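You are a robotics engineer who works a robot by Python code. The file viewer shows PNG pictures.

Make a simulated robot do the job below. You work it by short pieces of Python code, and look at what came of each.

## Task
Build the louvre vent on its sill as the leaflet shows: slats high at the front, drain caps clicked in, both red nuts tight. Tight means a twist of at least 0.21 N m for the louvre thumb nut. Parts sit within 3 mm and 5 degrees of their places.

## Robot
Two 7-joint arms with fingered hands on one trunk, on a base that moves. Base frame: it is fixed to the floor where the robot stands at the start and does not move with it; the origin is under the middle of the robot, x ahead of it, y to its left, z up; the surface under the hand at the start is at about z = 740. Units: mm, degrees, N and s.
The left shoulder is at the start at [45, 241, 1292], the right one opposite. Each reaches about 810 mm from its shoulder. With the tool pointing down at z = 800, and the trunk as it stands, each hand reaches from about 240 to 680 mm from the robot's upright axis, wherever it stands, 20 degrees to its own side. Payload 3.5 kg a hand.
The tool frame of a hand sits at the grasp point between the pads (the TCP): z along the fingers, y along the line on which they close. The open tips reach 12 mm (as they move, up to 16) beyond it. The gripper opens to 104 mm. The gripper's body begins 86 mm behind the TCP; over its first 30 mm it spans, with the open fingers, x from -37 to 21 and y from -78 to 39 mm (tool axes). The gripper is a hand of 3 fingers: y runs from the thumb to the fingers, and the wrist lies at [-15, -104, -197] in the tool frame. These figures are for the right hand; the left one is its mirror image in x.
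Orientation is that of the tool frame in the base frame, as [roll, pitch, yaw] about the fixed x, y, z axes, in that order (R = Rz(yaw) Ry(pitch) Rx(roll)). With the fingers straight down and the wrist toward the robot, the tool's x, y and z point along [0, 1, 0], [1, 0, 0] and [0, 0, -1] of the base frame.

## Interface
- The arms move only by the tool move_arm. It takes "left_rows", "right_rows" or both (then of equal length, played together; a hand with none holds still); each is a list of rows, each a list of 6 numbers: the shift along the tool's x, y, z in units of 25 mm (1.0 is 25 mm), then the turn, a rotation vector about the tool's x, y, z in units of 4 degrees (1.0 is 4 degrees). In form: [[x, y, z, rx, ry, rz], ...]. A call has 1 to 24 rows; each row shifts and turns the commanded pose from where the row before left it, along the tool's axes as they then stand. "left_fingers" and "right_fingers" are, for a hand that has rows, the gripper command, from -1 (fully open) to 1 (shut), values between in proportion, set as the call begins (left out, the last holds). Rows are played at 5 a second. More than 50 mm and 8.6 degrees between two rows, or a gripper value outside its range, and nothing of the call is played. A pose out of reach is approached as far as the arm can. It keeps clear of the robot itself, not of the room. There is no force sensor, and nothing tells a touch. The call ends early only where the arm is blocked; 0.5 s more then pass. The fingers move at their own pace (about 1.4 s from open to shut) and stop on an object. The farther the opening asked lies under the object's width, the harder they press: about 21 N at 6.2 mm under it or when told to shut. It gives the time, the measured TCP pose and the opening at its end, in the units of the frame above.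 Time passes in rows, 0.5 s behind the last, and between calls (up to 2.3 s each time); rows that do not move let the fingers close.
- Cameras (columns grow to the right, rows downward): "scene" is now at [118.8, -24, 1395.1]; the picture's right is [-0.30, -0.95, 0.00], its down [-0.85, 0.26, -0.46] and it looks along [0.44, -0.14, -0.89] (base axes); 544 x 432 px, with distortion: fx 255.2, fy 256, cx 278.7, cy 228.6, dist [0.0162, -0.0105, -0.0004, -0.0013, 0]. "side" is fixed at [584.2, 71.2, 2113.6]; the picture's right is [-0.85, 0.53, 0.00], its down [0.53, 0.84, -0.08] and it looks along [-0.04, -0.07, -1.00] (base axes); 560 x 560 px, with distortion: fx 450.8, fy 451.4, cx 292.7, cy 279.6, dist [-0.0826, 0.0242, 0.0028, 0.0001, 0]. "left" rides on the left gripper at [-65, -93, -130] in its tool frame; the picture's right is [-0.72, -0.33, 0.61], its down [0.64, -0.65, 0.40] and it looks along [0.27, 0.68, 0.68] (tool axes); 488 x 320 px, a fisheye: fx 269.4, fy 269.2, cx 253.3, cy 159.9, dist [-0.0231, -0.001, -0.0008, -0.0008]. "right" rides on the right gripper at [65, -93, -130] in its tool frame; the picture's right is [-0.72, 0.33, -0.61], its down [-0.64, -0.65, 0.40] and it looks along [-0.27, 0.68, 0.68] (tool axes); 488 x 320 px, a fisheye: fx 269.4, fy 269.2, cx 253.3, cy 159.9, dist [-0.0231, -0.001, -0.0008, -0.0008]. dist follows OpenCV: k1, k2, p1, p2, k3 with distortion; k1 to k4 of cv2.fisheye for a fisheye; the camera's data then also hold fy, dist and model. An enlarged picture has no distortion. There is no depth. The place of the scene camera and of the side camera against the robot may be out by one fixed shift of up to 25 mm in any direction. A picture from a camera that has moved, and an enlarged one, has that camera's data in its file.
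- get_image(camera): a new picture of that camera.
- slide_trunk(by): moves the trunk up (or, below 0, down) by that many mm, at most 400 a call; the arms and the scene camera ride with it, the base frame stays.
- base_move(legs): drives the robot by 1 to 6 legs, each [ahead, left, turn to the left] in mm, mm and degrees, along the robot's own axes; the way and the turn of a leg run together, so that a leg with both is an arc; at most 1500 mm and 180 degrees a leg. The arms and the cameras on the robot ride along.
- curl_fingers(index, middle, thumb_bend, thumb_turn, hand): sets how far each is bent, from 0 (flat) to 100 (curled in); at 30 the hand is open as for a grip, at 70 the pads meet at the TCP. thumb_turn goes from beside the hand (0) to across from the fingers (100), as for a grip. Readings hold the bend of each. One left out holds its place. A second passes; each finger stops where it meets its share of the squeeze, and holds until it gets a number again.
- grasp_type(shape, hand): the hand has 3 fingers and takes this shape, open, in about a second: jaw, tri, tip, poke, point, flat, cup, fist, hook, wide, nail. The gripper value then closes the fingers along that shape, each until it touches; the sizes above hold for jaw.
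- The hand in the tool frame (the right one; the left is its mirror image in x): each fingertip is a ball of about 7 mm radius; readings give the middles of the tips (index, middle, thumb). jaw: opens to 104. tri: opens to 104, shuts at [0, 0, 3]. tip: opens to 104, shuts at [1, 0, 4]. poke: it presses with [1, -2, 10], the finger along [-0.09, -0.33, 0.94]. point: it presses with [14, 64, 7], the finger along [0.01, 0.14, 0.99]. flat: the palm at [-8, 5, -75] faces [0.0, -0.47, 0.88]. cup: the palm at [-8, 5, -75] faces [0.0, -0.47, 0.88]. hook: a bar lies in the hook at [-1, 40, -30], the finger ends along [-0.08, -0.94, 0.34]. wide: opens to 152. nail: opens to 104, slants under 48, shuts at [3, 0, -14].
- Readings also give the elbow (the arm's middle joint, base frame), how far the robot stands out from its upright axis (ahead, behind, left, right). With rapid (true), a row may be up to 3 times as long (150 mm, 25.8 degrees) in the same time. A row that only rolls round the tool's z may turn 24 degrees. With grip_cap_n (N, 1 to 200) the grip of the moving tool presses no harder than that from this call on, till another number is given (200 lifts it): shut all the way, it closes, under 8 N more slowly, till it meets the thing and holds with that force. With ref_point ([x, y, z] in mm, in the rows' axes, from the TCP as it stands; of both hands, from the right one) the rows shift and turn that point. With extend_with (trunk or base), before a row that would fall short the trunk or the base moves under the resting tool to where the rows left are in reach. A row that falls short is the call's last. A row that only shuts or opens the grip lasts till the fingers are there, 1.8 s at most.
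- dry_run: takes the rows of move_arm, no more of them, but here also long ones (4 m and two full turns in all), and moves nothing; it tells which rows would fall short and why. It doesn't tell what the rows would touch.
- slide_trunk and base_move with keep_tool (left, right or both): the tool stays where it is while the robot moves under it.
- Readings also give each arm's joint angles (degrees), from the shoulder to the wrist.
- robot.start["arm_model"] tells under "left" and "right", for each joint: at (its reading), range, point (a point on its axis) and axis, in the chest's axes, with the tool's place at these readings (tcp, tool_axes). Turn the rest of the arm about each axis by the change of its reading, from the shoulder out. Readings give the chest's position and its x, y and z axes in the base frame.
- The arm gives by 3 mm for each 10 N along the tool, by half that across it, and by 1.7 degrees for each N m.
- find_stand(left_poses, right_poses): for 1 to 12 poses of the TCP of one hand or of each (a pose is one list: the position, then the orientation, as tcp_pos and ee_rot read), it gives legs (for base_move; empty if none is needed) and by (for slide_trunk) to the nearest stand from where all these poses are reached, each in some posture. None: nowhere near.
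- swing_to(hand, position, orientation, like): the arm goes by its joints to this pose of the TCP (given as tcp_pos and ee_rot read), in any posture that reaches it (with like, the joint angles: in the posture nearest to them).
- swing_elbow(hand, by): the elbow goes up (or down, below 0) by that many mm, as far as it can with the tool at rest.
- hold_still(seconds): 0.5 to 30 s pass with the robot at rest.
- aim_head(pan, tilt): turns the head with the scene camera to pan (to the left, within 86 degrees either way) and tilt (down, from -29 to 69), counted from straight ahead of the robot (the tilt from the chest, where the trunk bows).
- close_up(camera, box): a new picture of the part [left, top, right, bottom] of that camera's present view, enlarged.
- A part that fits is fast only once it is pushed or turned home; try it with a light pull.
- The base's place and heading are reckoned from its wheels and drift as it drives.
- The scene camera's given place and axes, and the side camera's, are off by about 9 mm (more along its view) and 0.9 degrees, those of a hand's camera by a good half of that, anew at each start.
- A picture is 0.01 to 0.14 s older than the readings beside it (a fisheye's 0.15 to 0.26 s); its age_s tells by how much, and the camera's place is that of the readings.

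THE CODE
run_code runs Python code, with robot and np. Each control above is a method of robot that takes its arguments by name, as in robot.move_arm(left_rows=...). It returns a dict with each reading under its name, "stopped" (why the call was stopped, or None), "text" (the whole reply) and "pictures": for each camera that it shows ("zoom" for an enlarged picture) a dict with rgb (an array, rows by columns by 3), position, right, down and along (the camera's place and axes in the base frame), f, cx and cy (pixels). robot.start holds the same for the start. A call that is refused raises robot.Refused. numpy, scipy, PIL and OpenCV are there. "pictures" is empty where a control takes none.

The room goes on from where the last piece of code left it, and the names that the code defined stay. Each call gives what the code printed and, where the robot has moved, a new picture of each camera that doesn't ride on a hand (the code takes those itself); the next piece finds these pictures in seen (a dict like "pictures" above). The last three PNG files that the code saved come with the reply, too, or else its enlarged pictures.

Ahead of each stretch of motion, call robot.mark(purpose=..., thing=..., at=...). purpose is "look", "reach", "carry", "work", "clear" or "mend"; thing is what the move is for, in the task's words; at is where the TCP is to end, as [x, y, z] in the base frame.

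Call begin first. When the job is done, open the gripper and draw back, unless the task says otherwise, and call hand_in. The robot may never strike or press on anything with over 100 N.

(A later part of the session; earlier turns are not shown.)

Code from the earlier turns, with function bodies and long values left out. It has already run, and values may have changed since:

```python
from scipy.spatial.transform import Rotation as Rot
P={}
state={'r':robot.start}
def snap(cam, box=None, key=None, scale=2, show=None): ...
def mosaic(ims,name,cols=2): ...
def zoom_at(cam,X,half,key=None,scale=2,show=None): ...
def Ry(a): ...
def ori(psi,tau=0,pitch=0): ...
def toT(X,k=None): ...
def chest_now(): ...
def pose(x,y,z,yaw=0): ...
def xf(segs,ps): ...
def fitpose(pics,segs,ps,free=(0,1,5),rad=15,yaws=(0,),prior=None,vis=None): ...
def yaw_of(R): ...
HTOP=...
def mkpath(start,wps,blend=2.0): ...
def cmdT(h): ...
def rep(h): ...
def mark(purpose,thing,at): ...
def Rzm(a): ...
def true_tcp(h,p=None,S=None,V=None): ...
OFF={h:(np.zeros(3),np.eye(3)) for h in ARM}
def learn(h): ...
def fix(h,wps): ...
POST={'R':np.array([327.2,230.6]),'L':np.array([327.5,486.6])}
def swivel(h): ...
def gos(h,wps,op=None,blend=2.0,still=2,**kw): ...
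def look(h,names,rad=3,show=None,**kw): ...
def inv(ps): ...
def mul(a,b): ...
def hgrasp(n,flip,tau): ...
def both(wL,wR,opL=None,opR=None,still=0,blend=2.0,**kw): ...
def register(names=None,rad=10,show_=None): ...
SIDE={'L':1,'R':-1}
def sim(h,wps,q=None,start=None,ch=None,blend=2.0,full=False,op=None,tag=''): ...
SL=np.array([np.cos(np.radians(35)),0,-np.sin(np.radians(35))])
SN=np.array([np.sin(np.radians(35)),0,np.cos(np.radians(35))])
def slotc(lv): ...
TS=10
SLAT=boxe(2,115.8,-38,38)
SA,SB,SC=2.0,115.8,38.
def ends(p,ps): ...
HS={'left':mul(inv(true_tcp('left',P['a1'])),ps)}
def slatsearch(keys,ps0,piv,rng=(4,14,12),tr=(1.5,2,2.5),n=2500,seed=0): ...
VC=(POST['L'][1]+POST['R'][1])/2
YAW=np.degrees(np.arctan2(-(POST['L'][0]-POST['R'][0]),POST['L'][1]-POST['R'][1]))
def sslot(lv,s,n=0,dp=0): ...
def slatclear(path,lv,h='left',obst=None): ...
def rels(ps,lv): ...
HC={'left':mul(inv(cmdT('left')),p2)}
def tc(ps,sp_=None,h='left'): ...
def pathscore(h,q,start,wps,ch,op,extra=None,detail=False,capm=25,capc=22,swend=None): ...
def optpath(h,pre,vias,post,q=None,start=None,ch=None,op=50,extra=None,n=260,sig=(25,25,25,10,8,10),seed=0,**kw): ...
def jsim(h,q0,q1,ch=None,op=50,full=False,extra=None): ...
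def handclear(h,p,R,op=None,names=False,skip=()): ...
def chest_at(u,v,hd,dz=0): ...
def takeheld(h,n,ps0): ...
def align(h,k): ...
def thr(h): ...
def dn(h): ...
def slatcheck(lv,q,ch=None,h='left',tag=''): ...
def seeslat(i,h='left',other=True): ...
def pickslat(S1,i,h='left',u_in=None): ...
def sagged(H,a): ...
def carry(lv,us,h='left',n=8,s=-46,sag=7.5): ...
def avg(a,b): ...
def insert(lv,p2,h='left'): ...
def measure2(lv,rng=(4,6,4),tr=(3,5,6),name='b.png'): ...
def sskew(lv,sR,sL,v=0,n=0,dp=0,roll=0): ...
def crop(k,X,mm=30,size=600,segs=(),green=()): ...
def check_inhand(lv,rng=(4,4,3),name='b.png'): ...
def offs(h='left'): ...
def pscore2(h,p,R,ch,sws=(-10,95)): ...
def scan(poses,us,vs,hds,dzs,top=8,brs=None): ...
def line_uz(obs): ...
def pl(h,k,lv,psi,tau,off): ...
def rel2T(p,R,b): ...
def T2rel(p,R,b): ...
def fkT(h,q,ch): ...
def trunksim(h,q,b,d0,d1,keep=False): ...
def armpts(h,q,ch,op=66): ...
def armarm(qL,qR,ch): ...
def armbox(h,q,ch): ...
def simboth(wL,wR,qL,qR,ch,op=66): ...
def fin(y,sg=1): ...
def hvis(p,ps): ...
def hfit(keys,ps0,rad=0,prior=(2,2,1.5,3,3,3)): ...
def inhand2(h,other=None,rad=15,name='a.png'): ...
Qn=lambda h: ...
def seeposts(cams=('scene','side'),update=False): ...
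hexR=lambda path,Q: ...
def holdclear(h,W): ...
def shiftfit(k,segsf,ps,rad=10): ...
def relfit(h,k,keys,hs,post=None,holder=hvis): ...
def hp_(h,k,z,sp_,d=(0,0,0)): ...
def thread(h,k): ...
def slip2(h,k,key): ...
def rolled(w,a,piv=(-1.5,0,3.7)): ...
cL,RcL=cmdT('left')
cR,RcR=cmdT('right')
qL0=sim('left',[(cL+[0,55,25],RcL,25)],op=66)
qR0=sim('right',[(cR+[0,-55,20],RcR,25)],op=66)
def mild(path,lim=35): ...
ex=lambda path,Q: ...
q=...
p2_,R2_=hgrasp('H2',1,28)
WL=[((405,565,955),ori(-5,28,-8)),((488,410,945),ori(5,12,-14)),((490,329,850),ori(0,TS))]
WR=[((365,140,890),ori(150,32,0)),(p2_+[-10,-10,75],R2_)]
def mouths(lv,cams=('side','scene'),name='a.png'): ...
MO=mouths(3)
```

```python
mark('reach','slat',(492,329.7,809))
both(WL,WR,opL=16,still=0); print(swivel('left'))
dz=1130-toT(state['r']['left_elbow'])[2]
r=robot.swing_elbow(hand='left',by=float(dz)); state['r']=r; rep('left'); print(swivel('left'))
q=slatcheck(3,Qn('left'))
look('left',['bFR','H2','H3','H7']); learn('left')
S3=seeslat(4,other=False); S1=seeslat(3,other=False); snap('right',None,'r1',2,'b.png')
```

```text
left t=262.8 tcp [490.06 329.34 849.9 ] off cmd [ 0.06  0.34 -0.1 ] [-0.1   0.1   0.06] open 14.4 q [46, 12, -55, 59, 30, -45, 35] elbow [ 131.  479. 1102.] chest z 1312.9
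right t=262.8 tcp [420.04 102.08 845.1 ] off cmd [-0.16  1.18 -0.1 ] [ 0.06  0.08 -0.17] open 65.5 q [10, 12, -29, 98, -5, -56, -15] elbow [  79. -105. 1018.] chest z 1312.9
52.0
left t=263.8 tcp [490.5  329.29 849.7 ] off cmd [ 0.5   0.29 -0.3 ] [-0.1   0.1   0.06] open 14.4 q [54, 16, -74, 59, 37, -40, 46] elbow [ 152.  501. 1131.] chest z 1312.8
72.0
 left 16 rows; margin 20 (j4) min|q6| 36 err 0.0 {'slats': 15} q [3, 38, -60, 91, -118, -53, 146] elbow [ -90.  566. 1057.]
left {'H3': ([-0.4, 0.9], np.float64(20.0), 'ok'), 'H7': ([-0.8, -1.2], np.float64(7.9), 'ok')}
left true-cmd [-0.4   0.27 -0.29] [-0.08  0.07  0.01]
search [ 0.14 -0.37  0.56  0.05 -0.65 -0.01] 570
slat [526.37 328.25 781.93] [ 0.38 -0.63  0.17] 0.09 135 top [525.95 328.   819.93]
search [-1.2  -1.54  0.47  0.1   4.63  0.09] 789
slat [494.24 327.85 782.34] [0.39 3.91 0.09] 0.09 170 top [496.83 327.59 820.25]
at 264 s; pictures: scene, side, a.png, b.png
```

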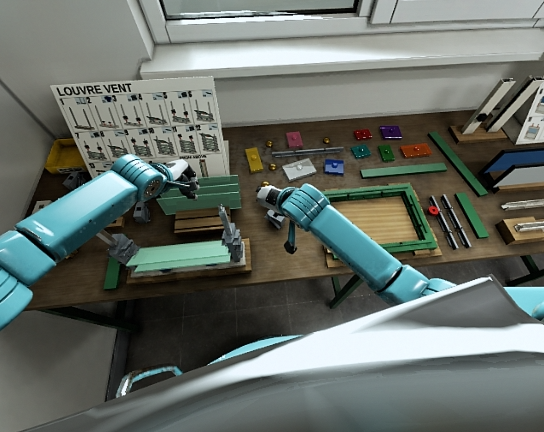

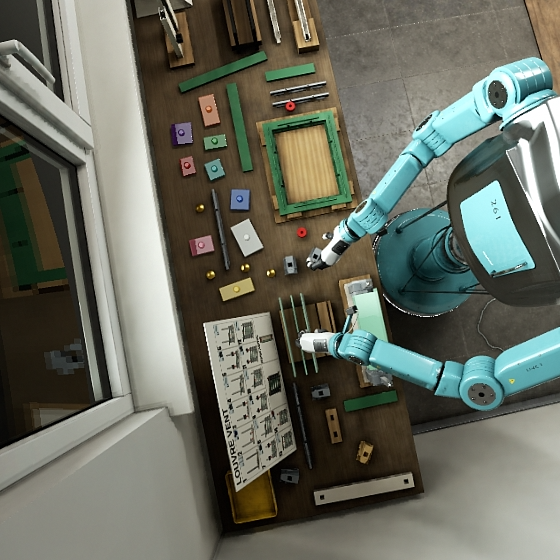

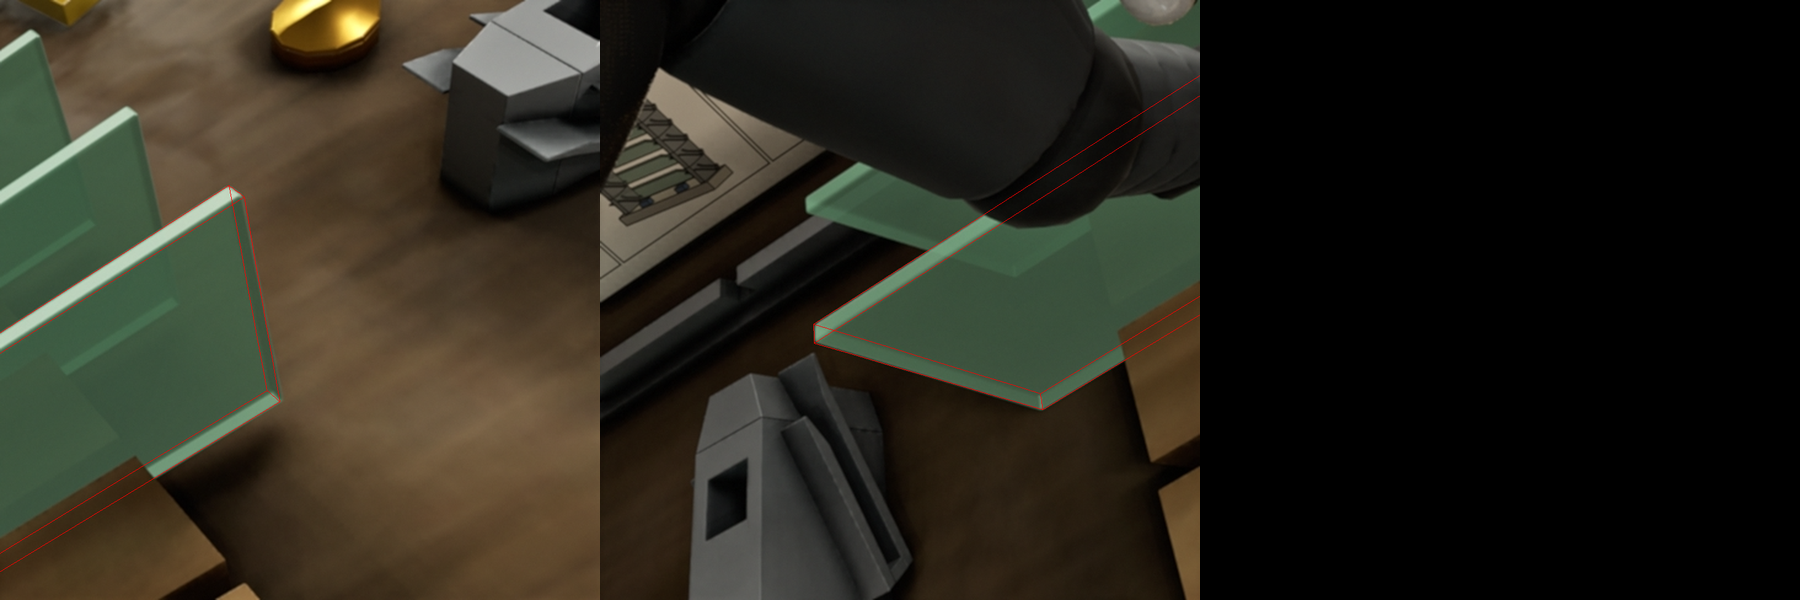

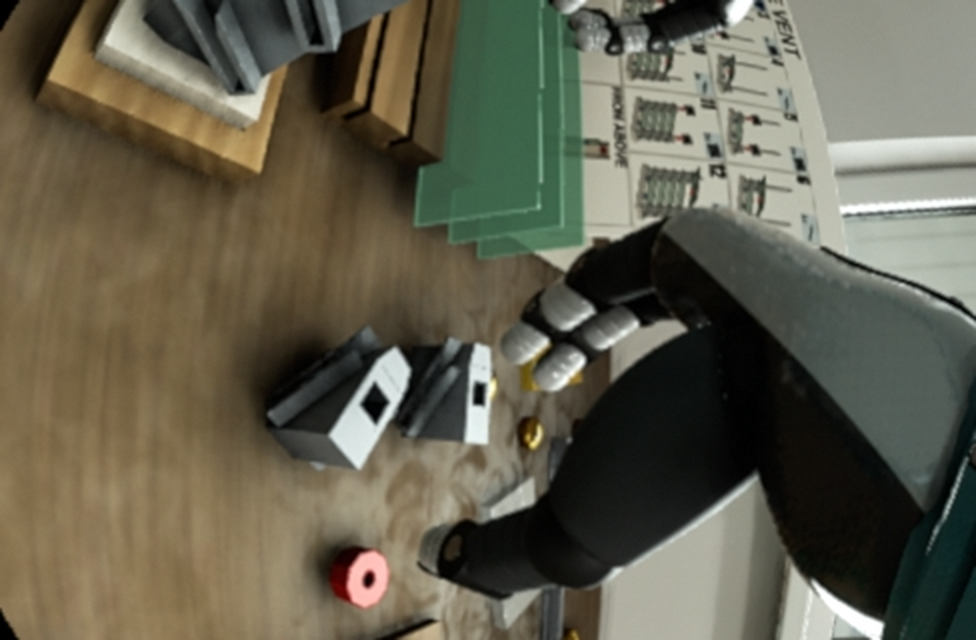

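```python
OFF['left']=(np.array([0.3,-0.2,0.0]),np.eye(3))
pickslat(S1,3,u_in=496.83-3.2)
```

```text
[[-6.7, 15.0, 4.3], [11.3, 12.8, 3.9], [0.3, -15.8, 3.3]]
left t=267.0 tcp [492.74 328.74 809.5 ] off cmd [0.14 0.29 0.5 ] [ 0.   -0.    0.18] open 0.1 q [53, 10, -74, 46, 39, -32, 41] elbow [ 156.  470. 1120.] chest z 1312.9
[[-11.5, 3.4, 4.6], [10.2, 6.0, 2.6], [-1.7, -7.8, 2.2]]
left t=268.7 tcp [492.68 328.61 848.7 ] off cmd [ 0.08  0.16 -0.3 ] [-0.1  -0.    0.08] open 0.1 q [54, 15, -72, 58, 37, -40, 45] elbow [ 149.  493. 1128.] chest z 1312.8
[[-4.2, 6.1, 4.6], [10.4, 5.6, 4.4], [0.8, -7.1, 2.1]]
search [ 2.05 -1.78  2.52 -1.05  1.59 -0.53] 832
in hand [ -1.01  -1.65 -26.78] [-0.08  2.41  2.92] 0.13 193
at 269 s; pictures: scene, side, b.png
```

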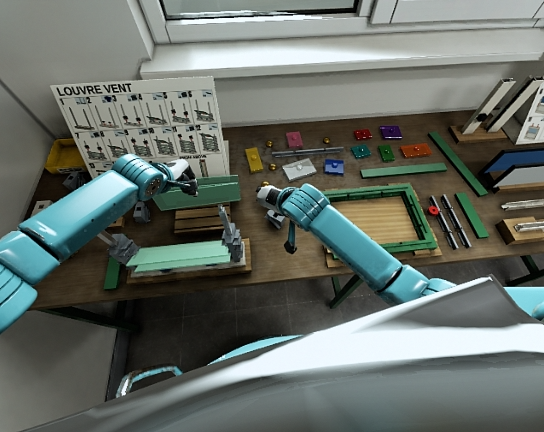

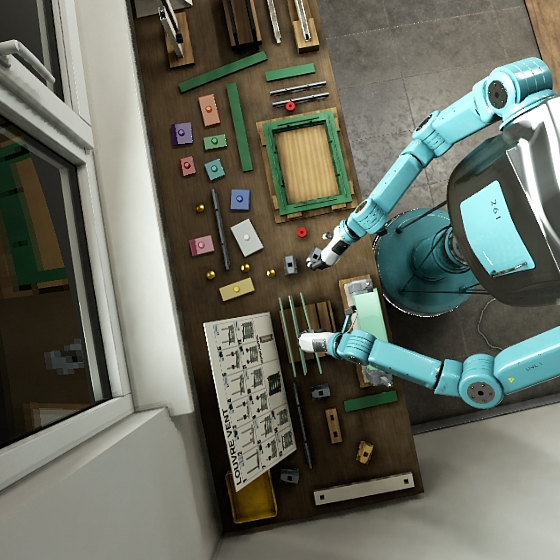

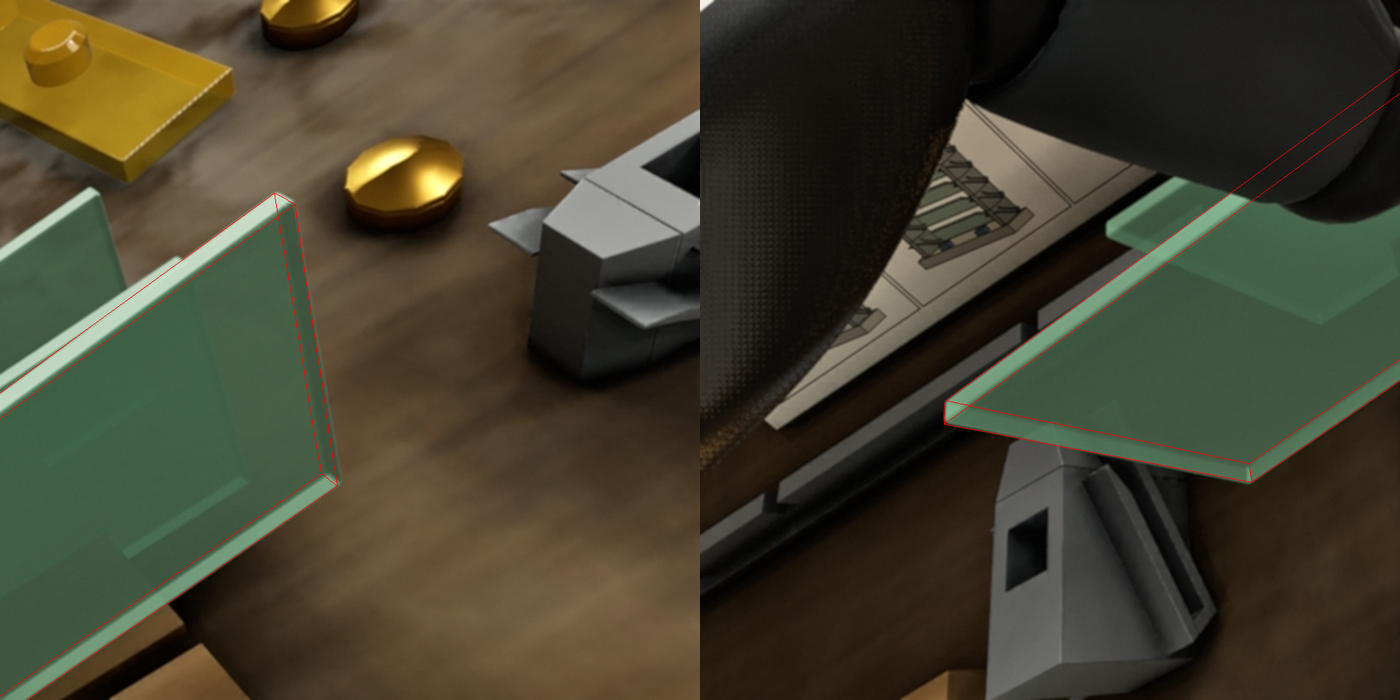

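```python
W=carry(3,492.3,n=8); state['skip']=['louvre']; simboth(W,None,Qn('left'),Qn('right'),chest_now(),2); state['skip']=[]; slatclear(mkpath(cmdT('left'),W),3)
OFF['left']=(np.array([0.0,0.3,0.5]),np.eye(3))
gos('left',fix('left',W),still=2); print(state['r']['left_fingertips'])
HS['left']=sagged(HS['left'],7.5); HC['left']=HS['left']
def measure3(lv,search=False,name='b.png',pre=None):
    """hand camera for the slat's pose in the hand, side and scene cameras for its place"""
    t0=true_tcp('left'); ps1=mul(t0,HS['left'])
    for k,y in zip(('a1','a2'),(-112,112)): zoom_at('left',ps1[0]+ps1[1]@[0,y,0],62,k,2)
    for k,cam,y in (('a3','side',-105),('a6','side',105),('a4','scene',-105),('a5','scene',105)): zoom_at(cam,ps1[0]+ps1[1]@[0,y,-15],46 if cam=='scene' else 47,k,2)
    t0=true_tcp('left',P['a1']); ps1=mul(t0,HS['left']); piv=t0[0]+t0[1]@[0,0,3.4]
    ps=slatsearch(['a1','a2'],ps1,piv,rng=(3,9,6) if search else (2,2.5,1.5),tr=(1.5,2,2) if search else (.7,1,1),n=2500 if search else 800)
    pa,e,c=fitpose(['a1','a2'],None,ps,free=(0,1,2,3,4,5),rad=0,vis=ends,prior=(1,1,1,2,2,2)); d=mul(inv(ps1),pa); print('in hand',d[0],Rot.from_matrix(d[1]).as_rotvec(degrees=True),round(e,2),c); rels(pa,lv)
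    K=['a3','a6','a4','a5']; ps=slatsearch(K,pa,pa[0],rng=(0.6,1.2,0.6),tr=(2,2,3),n=600)
    pb,e,c=fitpose(K,None,ps,free=(0,1,2,3,4,5),rad=0,vis=ends,prior=(2,2,2,1,0.6,1)); print('side+scene',round(e,2),c,end=' '); rels(pb,lv)
    X=[slotc(lv)+SL*-28+[0,s*117,0] for s in(-1,1)]
    mosaic([crop(k,X[i],42,600,segs=xf(SLAT,q),green=xf(HTOP[:6],MO['RL'[i],'side'])) for k,i,q in (('a1',0,pa),('a4',0,pb),('a3',0,pb),('a2',1,pa),('a5',1,pb),('a6',1,pb))],name,3); return pa,pb,t0
register(['bFR','H3','H7','bNR','sgNR','sgNL','Ht'])
pa,pb,t0=measure3(3,search=True)
```

```text
left 18 rows; margin 21 (j4) min|q6| 35 err 0.0 {} q [-8, 45, -56, 107, -116, -54, 138] elbow [-137.  590. 1082.]
  arm-arm [123, 162, 182, 186, 192, 195, 204, 214, 221] end 221 {}
{'postR': 4.0, 'postL': 4.0, 'holdR': 17.0, 'holdL': 17.0, 'slats': 25.8}
left t=272.8 tcp [240.56 360.31 943.5 ] off cmd [ 0.01 -0.41 -1.1 ] [-0.25  0.27 -0.05] open 0.1 q [-6, 46, -58, 108, -114, -55, 137] elbow [-131.  594. 1085.] chest z 1312.7
[[-4.2, 6.1, 4.6], [10.4, 5.6, 4.4], [0.1, -6.0, 1.8]]
scene {'bFR': ([-0.2, -0.0], np.float64(19.3), 'ok'), 'H3': ([7.2, -2.7], np.float64(1.0), 'BAD'), 'H7': ([-0.1, -0.0], np.float64(16.1), 'ok')}
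scene {'bNR': ([0.3, -0.1], np.float64(13.0), 'ok'), 'sgNR': ([-0.2, -0.1], np.float64(12.4), 'ok'), 'sgNL': ([0.3, 0.0], np.float64(15.8), 'ok'), 'Ht': ([0.3, -1.0], np.float64(11.7), 'ok')}
stand 5 [0.24 0.67 0.29]
('scene', 272.8) [ 0.    0.    0.11  0.06 -0.03  0.  ]
rms 0.33 []
base [-72.49 158.16  10.14]
search [-0.25  0.09 -0.62 -0.34 -0.91  0.27] 840
in hand [ 0.42 -0.03 -0.17] [-0.54 -0.87  0.16] 0.08 177
leading corners (s,n,v): right -47.3 8.4 -1.9  left -44.9 6.9 -1.9  turn (about normal, length, slot) [-0.6  -0.55  0.38]
search [ 1.33  1.28 -1.09  0.56 -0.18  0.77] 1465
side+scene 0.2 231 leading corners (s,n,v): right -47.2 8.6 0.1  left -44.8 4.7 0.0  turn (about normal, length, slot) [-0.59  1.36  0.96]
at 273 s; pictures: scene, side, b.png
```

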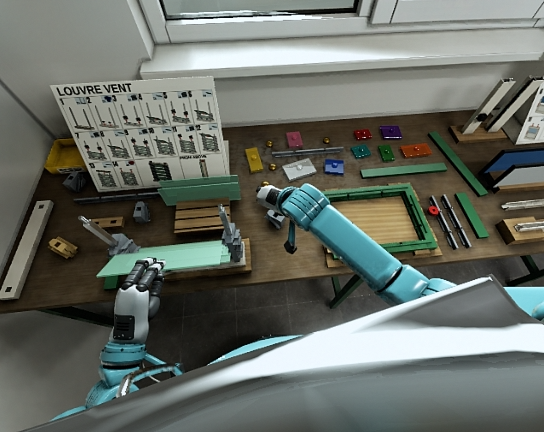

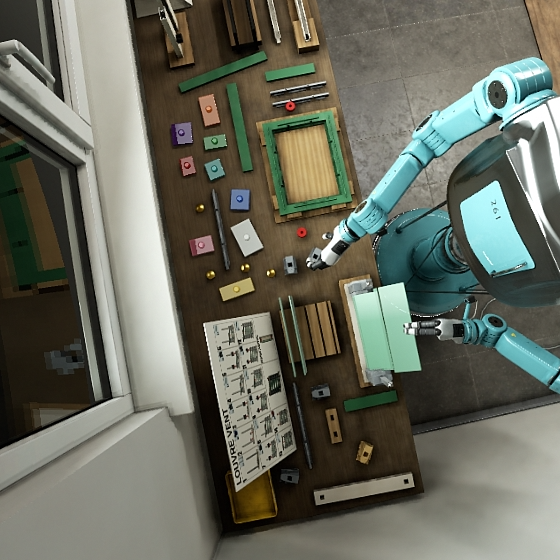

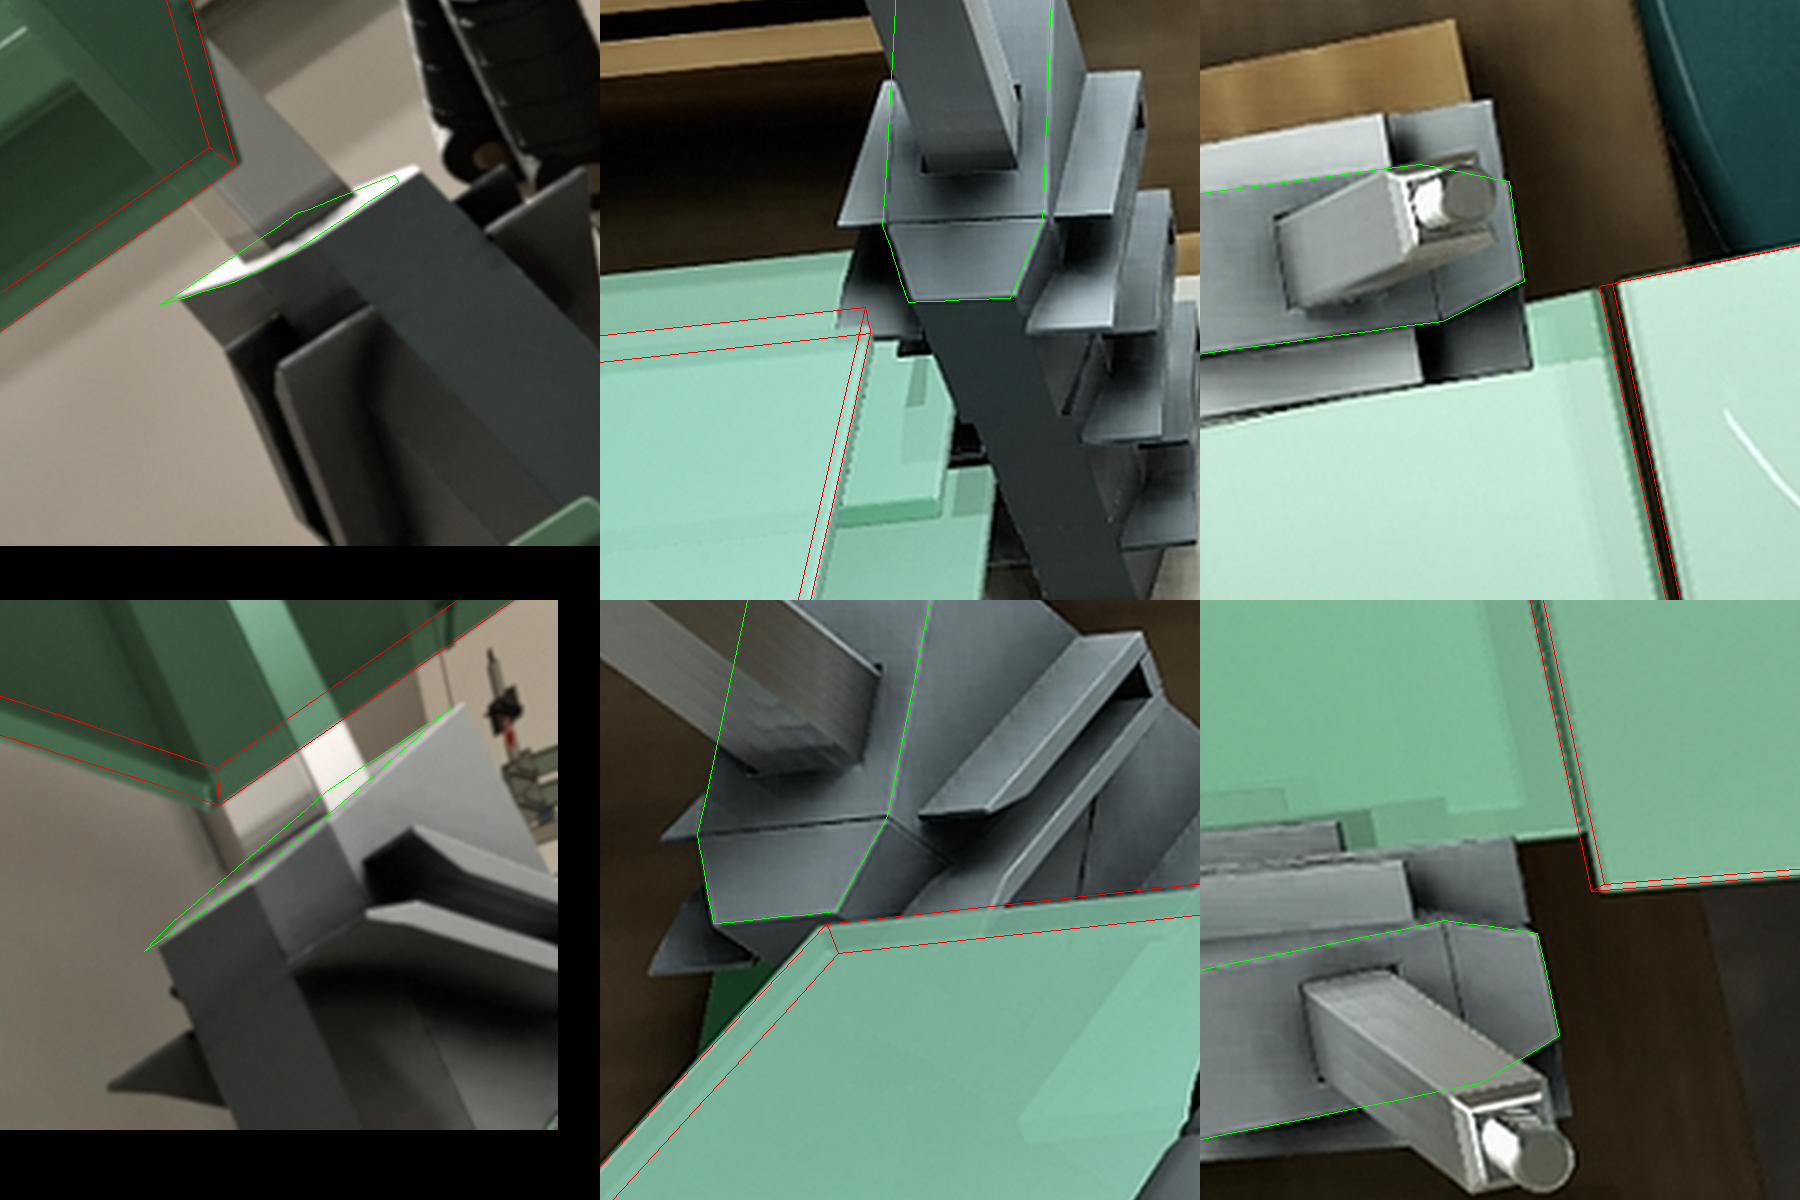

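```python
def fuse(pa,pb,lv):
    o=[]
    for ps in (pa,pb):
        X=[ps[0]+ps[1]@[0,y,-38]-slotc(lv)-Rzm(YAW)@[0,y,0] for y in(-SB,SB)]; a=Rot.from_matrix((Rzm(YAW)@Ry(-55)).T@ps[1]).as_rotvec(degrees=True)
        o.append([X[0]@SL,X[1]@SL,X[0]@SN,X[1]@SN,(X[0][1]+X[1][1])/2,a[1]])
    a,b=np.array(o); m=(a+b)/2; m[4]=b[4]; print('fused',m.round(1)); return sskew(lv,m[0],m[1],m[4],(m[2]+m[3])/2,-m[5],np.degrees((m[2]-m[3])/(2*SB)))
cur=fuse(pa,pb,3); rels(cur,3); HC['left']=mul(inv(cmdT('left')),cur); HS['left']=mul(inv(t0),pa)
VM=0.83
mark('work','slat',tc(sslot(3,24))[0])
gos('left',[tc(sskew(3,-36,-41,VM+0.8,3),8),tc(sskew(3,-24,-35,VM+1.2,0.8),6)],blend=1.5,still=2)
register(['bFR','H7','sgNR','bNR','sgNL']); pa,pb,t0=measure3(3)
```

```text
fused [-47.3 -44.9   8.5   5.8   0.    0.4]
leading corners (s,n,v): right -47.2 8.5 0.1  left -44.9 5.8 0.0  turn (about normal, length, slot) [-0.59  0.41  0.68]
left t=274.3 tcp [249.47 359.11 929.5 ] off cmd [-0.52  1.18  0.  ] [-0.07  0.13 -0.26] open 0.1 q [-5, 42, -58, 103, -114, -55, 134] elbow [-125.  580. 1073.] chest z 1312.6
scene {'bFR': ([-0.3, -1.0], np.float64(19.4), 'ok'), 'H7': ([-0.6, -0.9], np.float64(16.1), 'ok'), 'sgNR': ([-0.8, -1.1], np.float64(13.5), 'ok')}
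scene {'bNR': ([0.3, -0.0], np.float64(13.5), 'ok'), 'sgNL': ([0.4, -0.0], np.float64(15.8), 'ok')}
stand 5 [0.79 2.04 0.22]
('scene', 274.3) [ 0.    0.    0.02 -0.   -0.01  0.  ]
rms 0.2 []
base [-72.45 159.63  10.08]
search [-0.42  0.69  0.53 -0.02  1.08 -0.37] 831
in hand [-0.36  0.48 -0.15] [ 0.24  0.96 -0.27] 0.09 182
leading corners (s,n,v): right -23.6 -1.7 4.4  left -34.8 1.9 4.1  turn (about normal, length, slot) [ 2.79 -0.08 -0.9 ]
search [ 2.8  -0.82  3.24  0.22  0.04  0.31] 1277
side+scene 0.16 240 leading corners (s,n,v): right -24.9 -2.8 3.4  left -35.7 1.2 3.2  turn (about normal, length, slot) [ 2.68  1.79 -0.95]
at 274 s; pictures: scene, side, b.png
```

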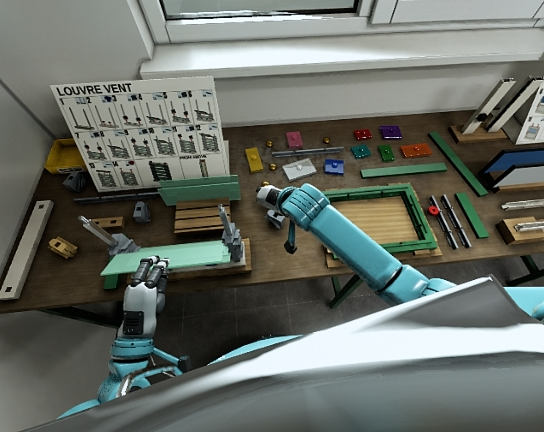

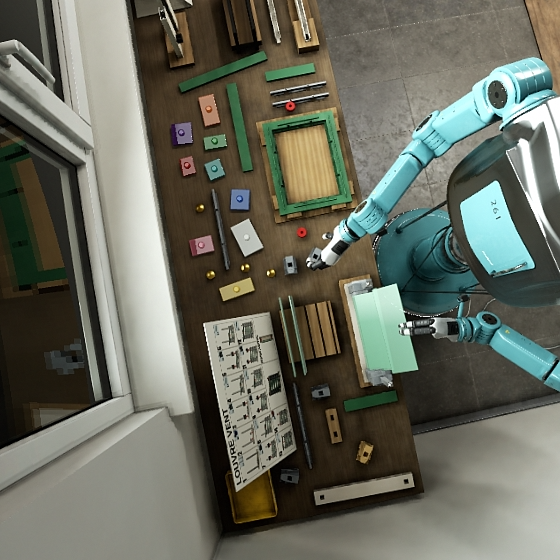

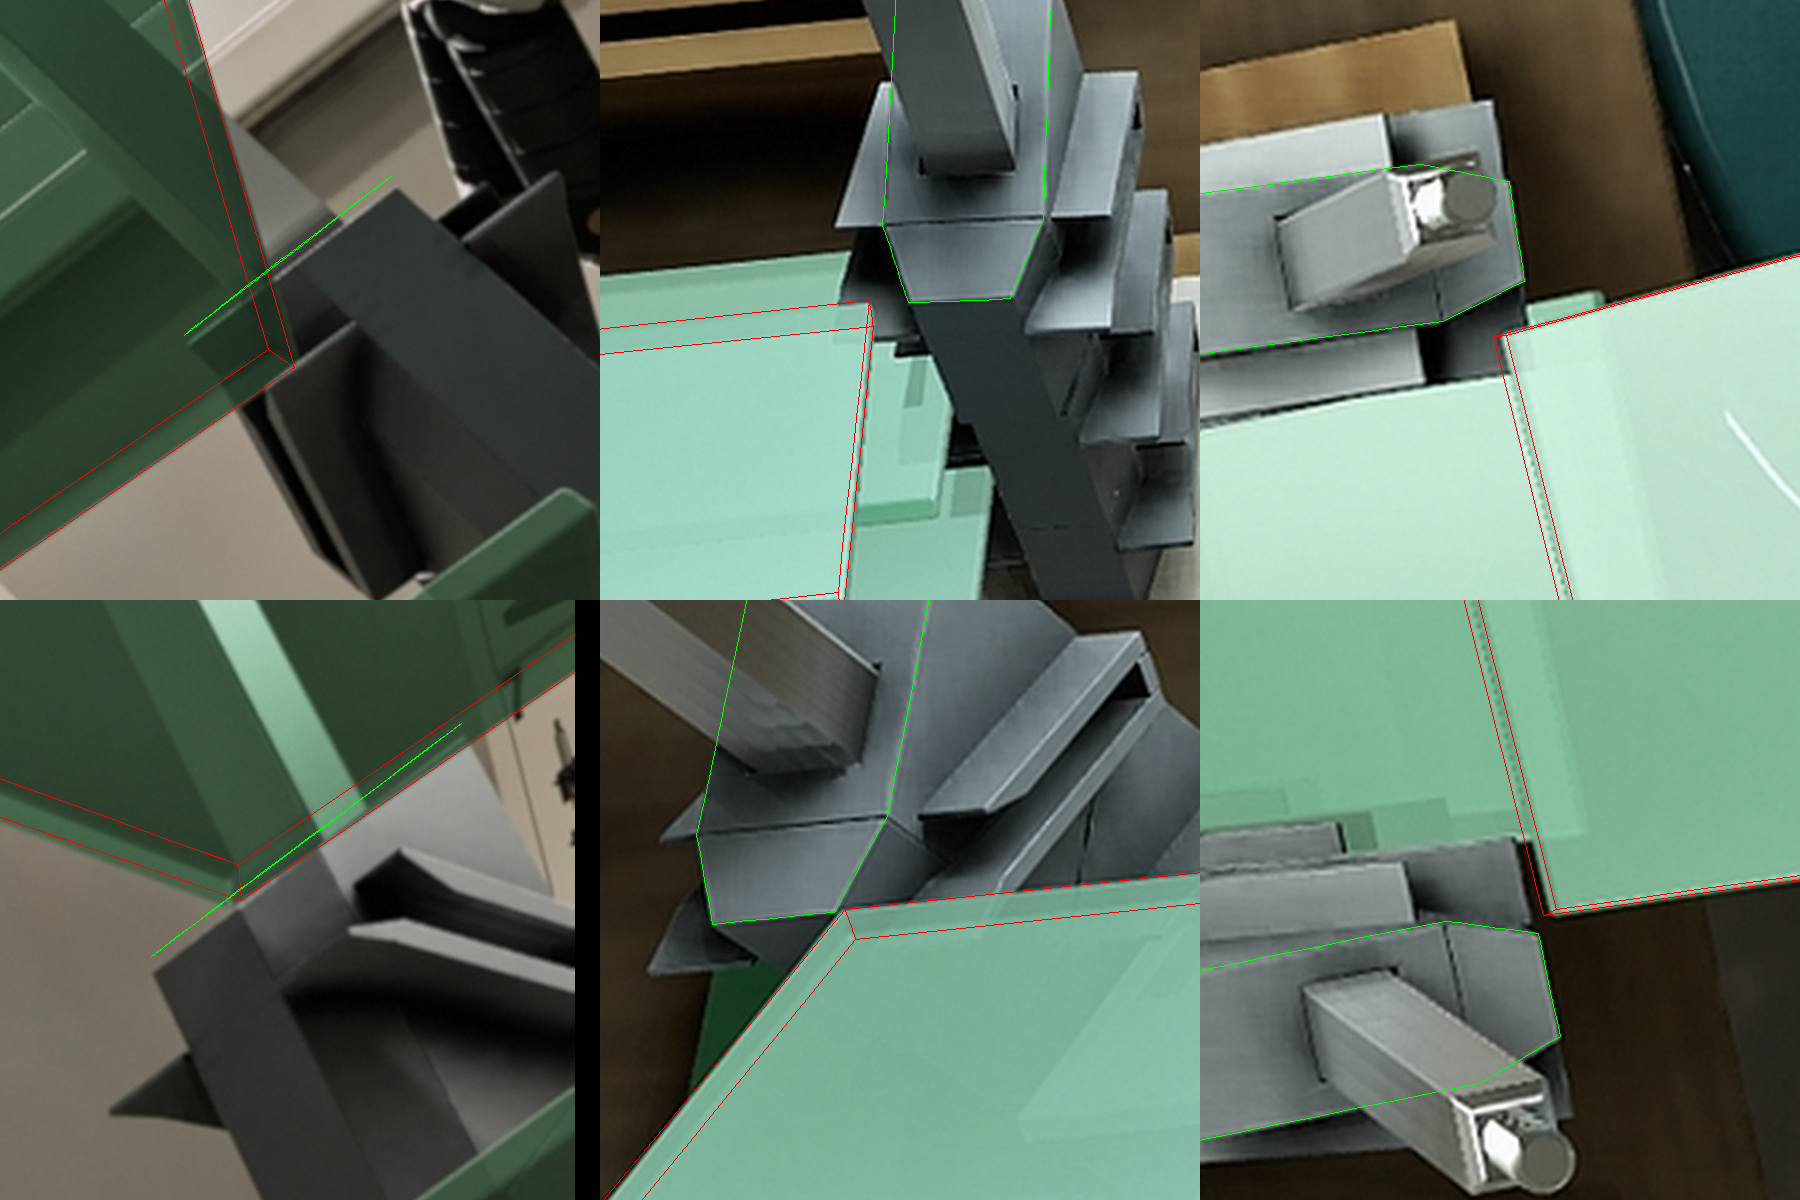

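```python
cur=fuse(pa,pb,3); HC['left']=mul(inv(cmdT('left')),cur); HS['left']=mul(inv(t0),pa)
gos('left',[tc(sskew(3,-22,-33,2.2,0.5),4),tc(sskew(3,-12,-24,2.0,0.3),4),tc(sskew(3,-11,-23,0.2,0.3),2)],blend=1.0,still=2); print(offs())
register(['bFR','H7','sgNR','bNR','sgNL']); pa,pb,t0=measure3(3)
```

```text
fused [-24.2 -35.3  -2.2   1.6   3.3   0.9]
left t=276.0 tcp [262.4  356.31 920.8 ] off cmd [ 1.9   0.64 -1.13] [-0.07  0.1   0.09] open 0.1 q [-4, 39, -59, 100, -115, -56, 136] elbow [-116.  573. 1067.] chest z 1312.6
[2.21 0.17 0.64]
scene {'bFR': ([-0.2, 0.0], np.float64(19.4), 'ok'), 'H7': ([-0.1, 0.0], np.float64(16.3), 'ok'), 'sgNR': ([-0.4, -0.0], np.float64(14.0), 'ok')}
scene {'bNR': ([0.2, 0.0], np.float64(13.0), 'ok'), 'sgNL': ([0.5, 0.0], np.float64(16.3), 'ok')}
stand 5 [0.78 1.97 0.23]
('scene', 276.0) [ 0.    0.    0.03 -0.   -0.01  0.  ]
rms 0.2 []
base [-72.44 159.56  10.08]
search [ 0.07 -0.    0.57 -0.2   0.16 -0.52] 788
in hand [ 0.32 -0.47 -0.24] [-0.01 -0.17 -0.21] 0.09 178
leading corners (s,n,v): right -8.1 1.5 0.3  left -21.4 1.4 -0.1  turn (about normal, length, slot) [ 3.3  -1.15 -0.03]
search [1.94 0.39 2.6  0.36 0.7  0.61] 1338
side+scene 0.26 211 leading corners (s,n,v): right -12.3 3.4 -0.1  left -23.7 -0.2 -0.3  turn (about normal, length, slot) [2.81 1.18 0.92]
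at 276 s; pictures: scene, side, b.png
```

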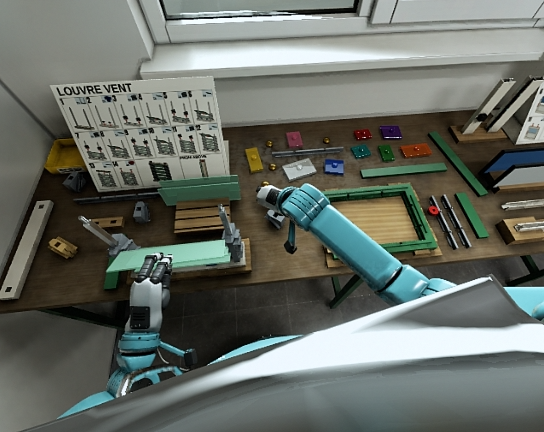

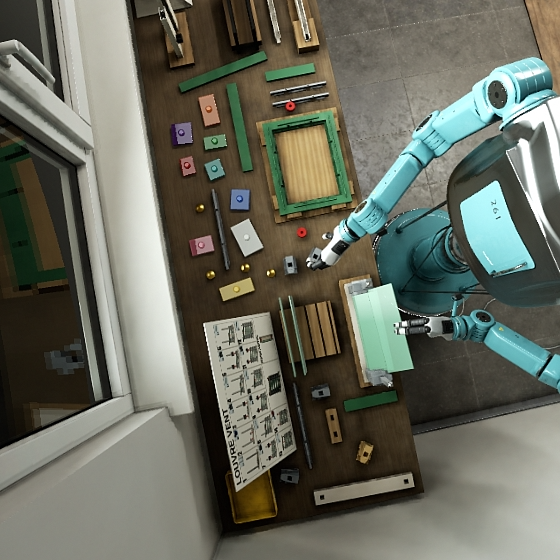

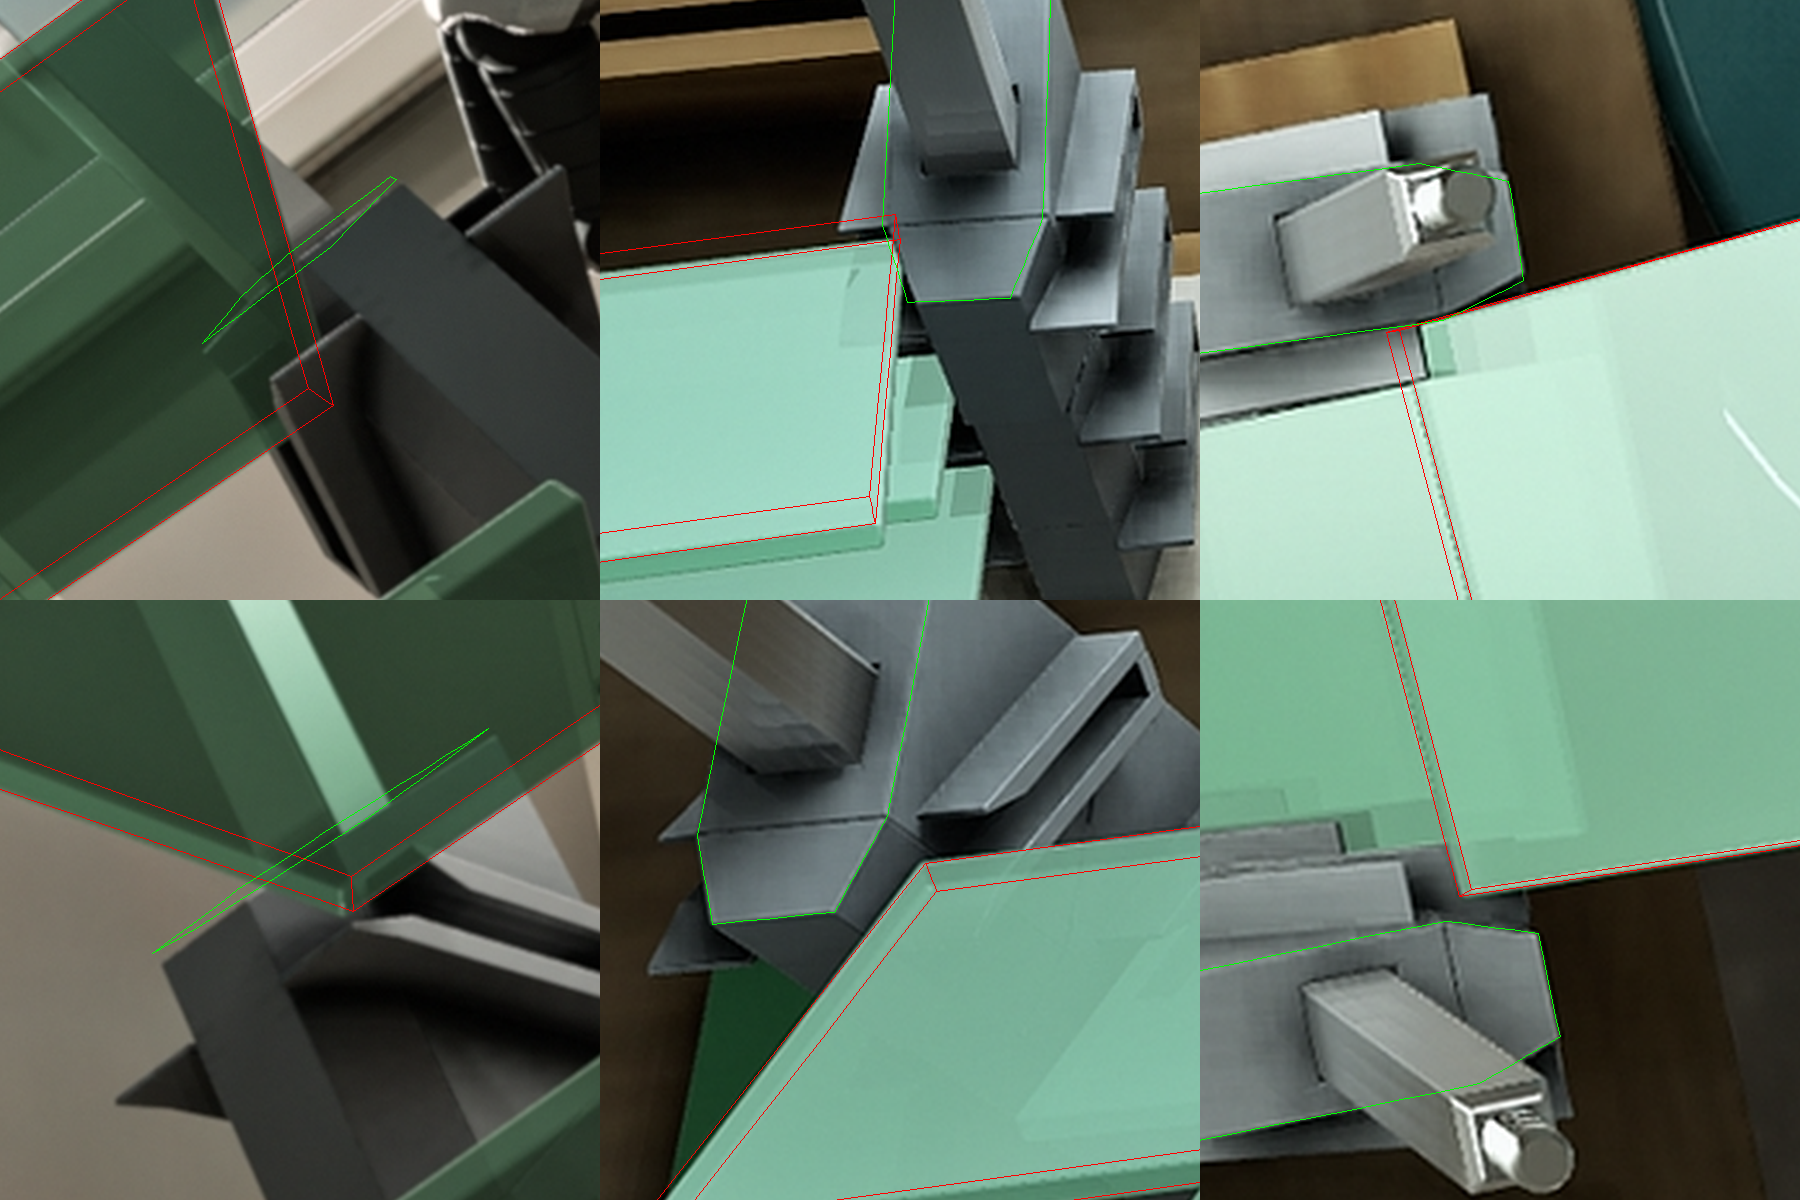

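```python
cur=sskew(3,-11.5,-23.2,-0.2,0.4,0,0.1); HC['left']=mul(inv(cmdT('left')),cur); HS['left']=mul(inv(t0),pa)
gos('left',[tc(sskew(3,-11,-11,0.3,0.2),3),tc(sskew(3,2,2,0.9,0),5)],blend=1.0,still=2); print(offs())
ps,a=check_inhand(3,rng=(4,2,2))
```

```text
left t=278.5 tcp [275.92 360.66 909.4 ] off cmd [-0.16  0.7  -1.14] [-0.02  0.02 -0.08] open 0.1 q [0, 39, -60, 94, -117, -56, 143] elbow [-104.  570. 1062.] chest z 1312.6
[ 0.52 -1.03  0.7 ]
search [ 0.89 -1.51 -0.9   1.22 -0.57  0.86] 768
in-hand change [0.17 0.32 0.04] [ 0.2  -0.08 -0.02] 0.09 155
leading corners (s,n,v): right 4.9 1.1 1.6  left 2.7 1.8 1.5  turn (about normal, length, slot) [ 0.55 -1.35 -0.17]
at 279 s; pictures: scene, side, b.png
```

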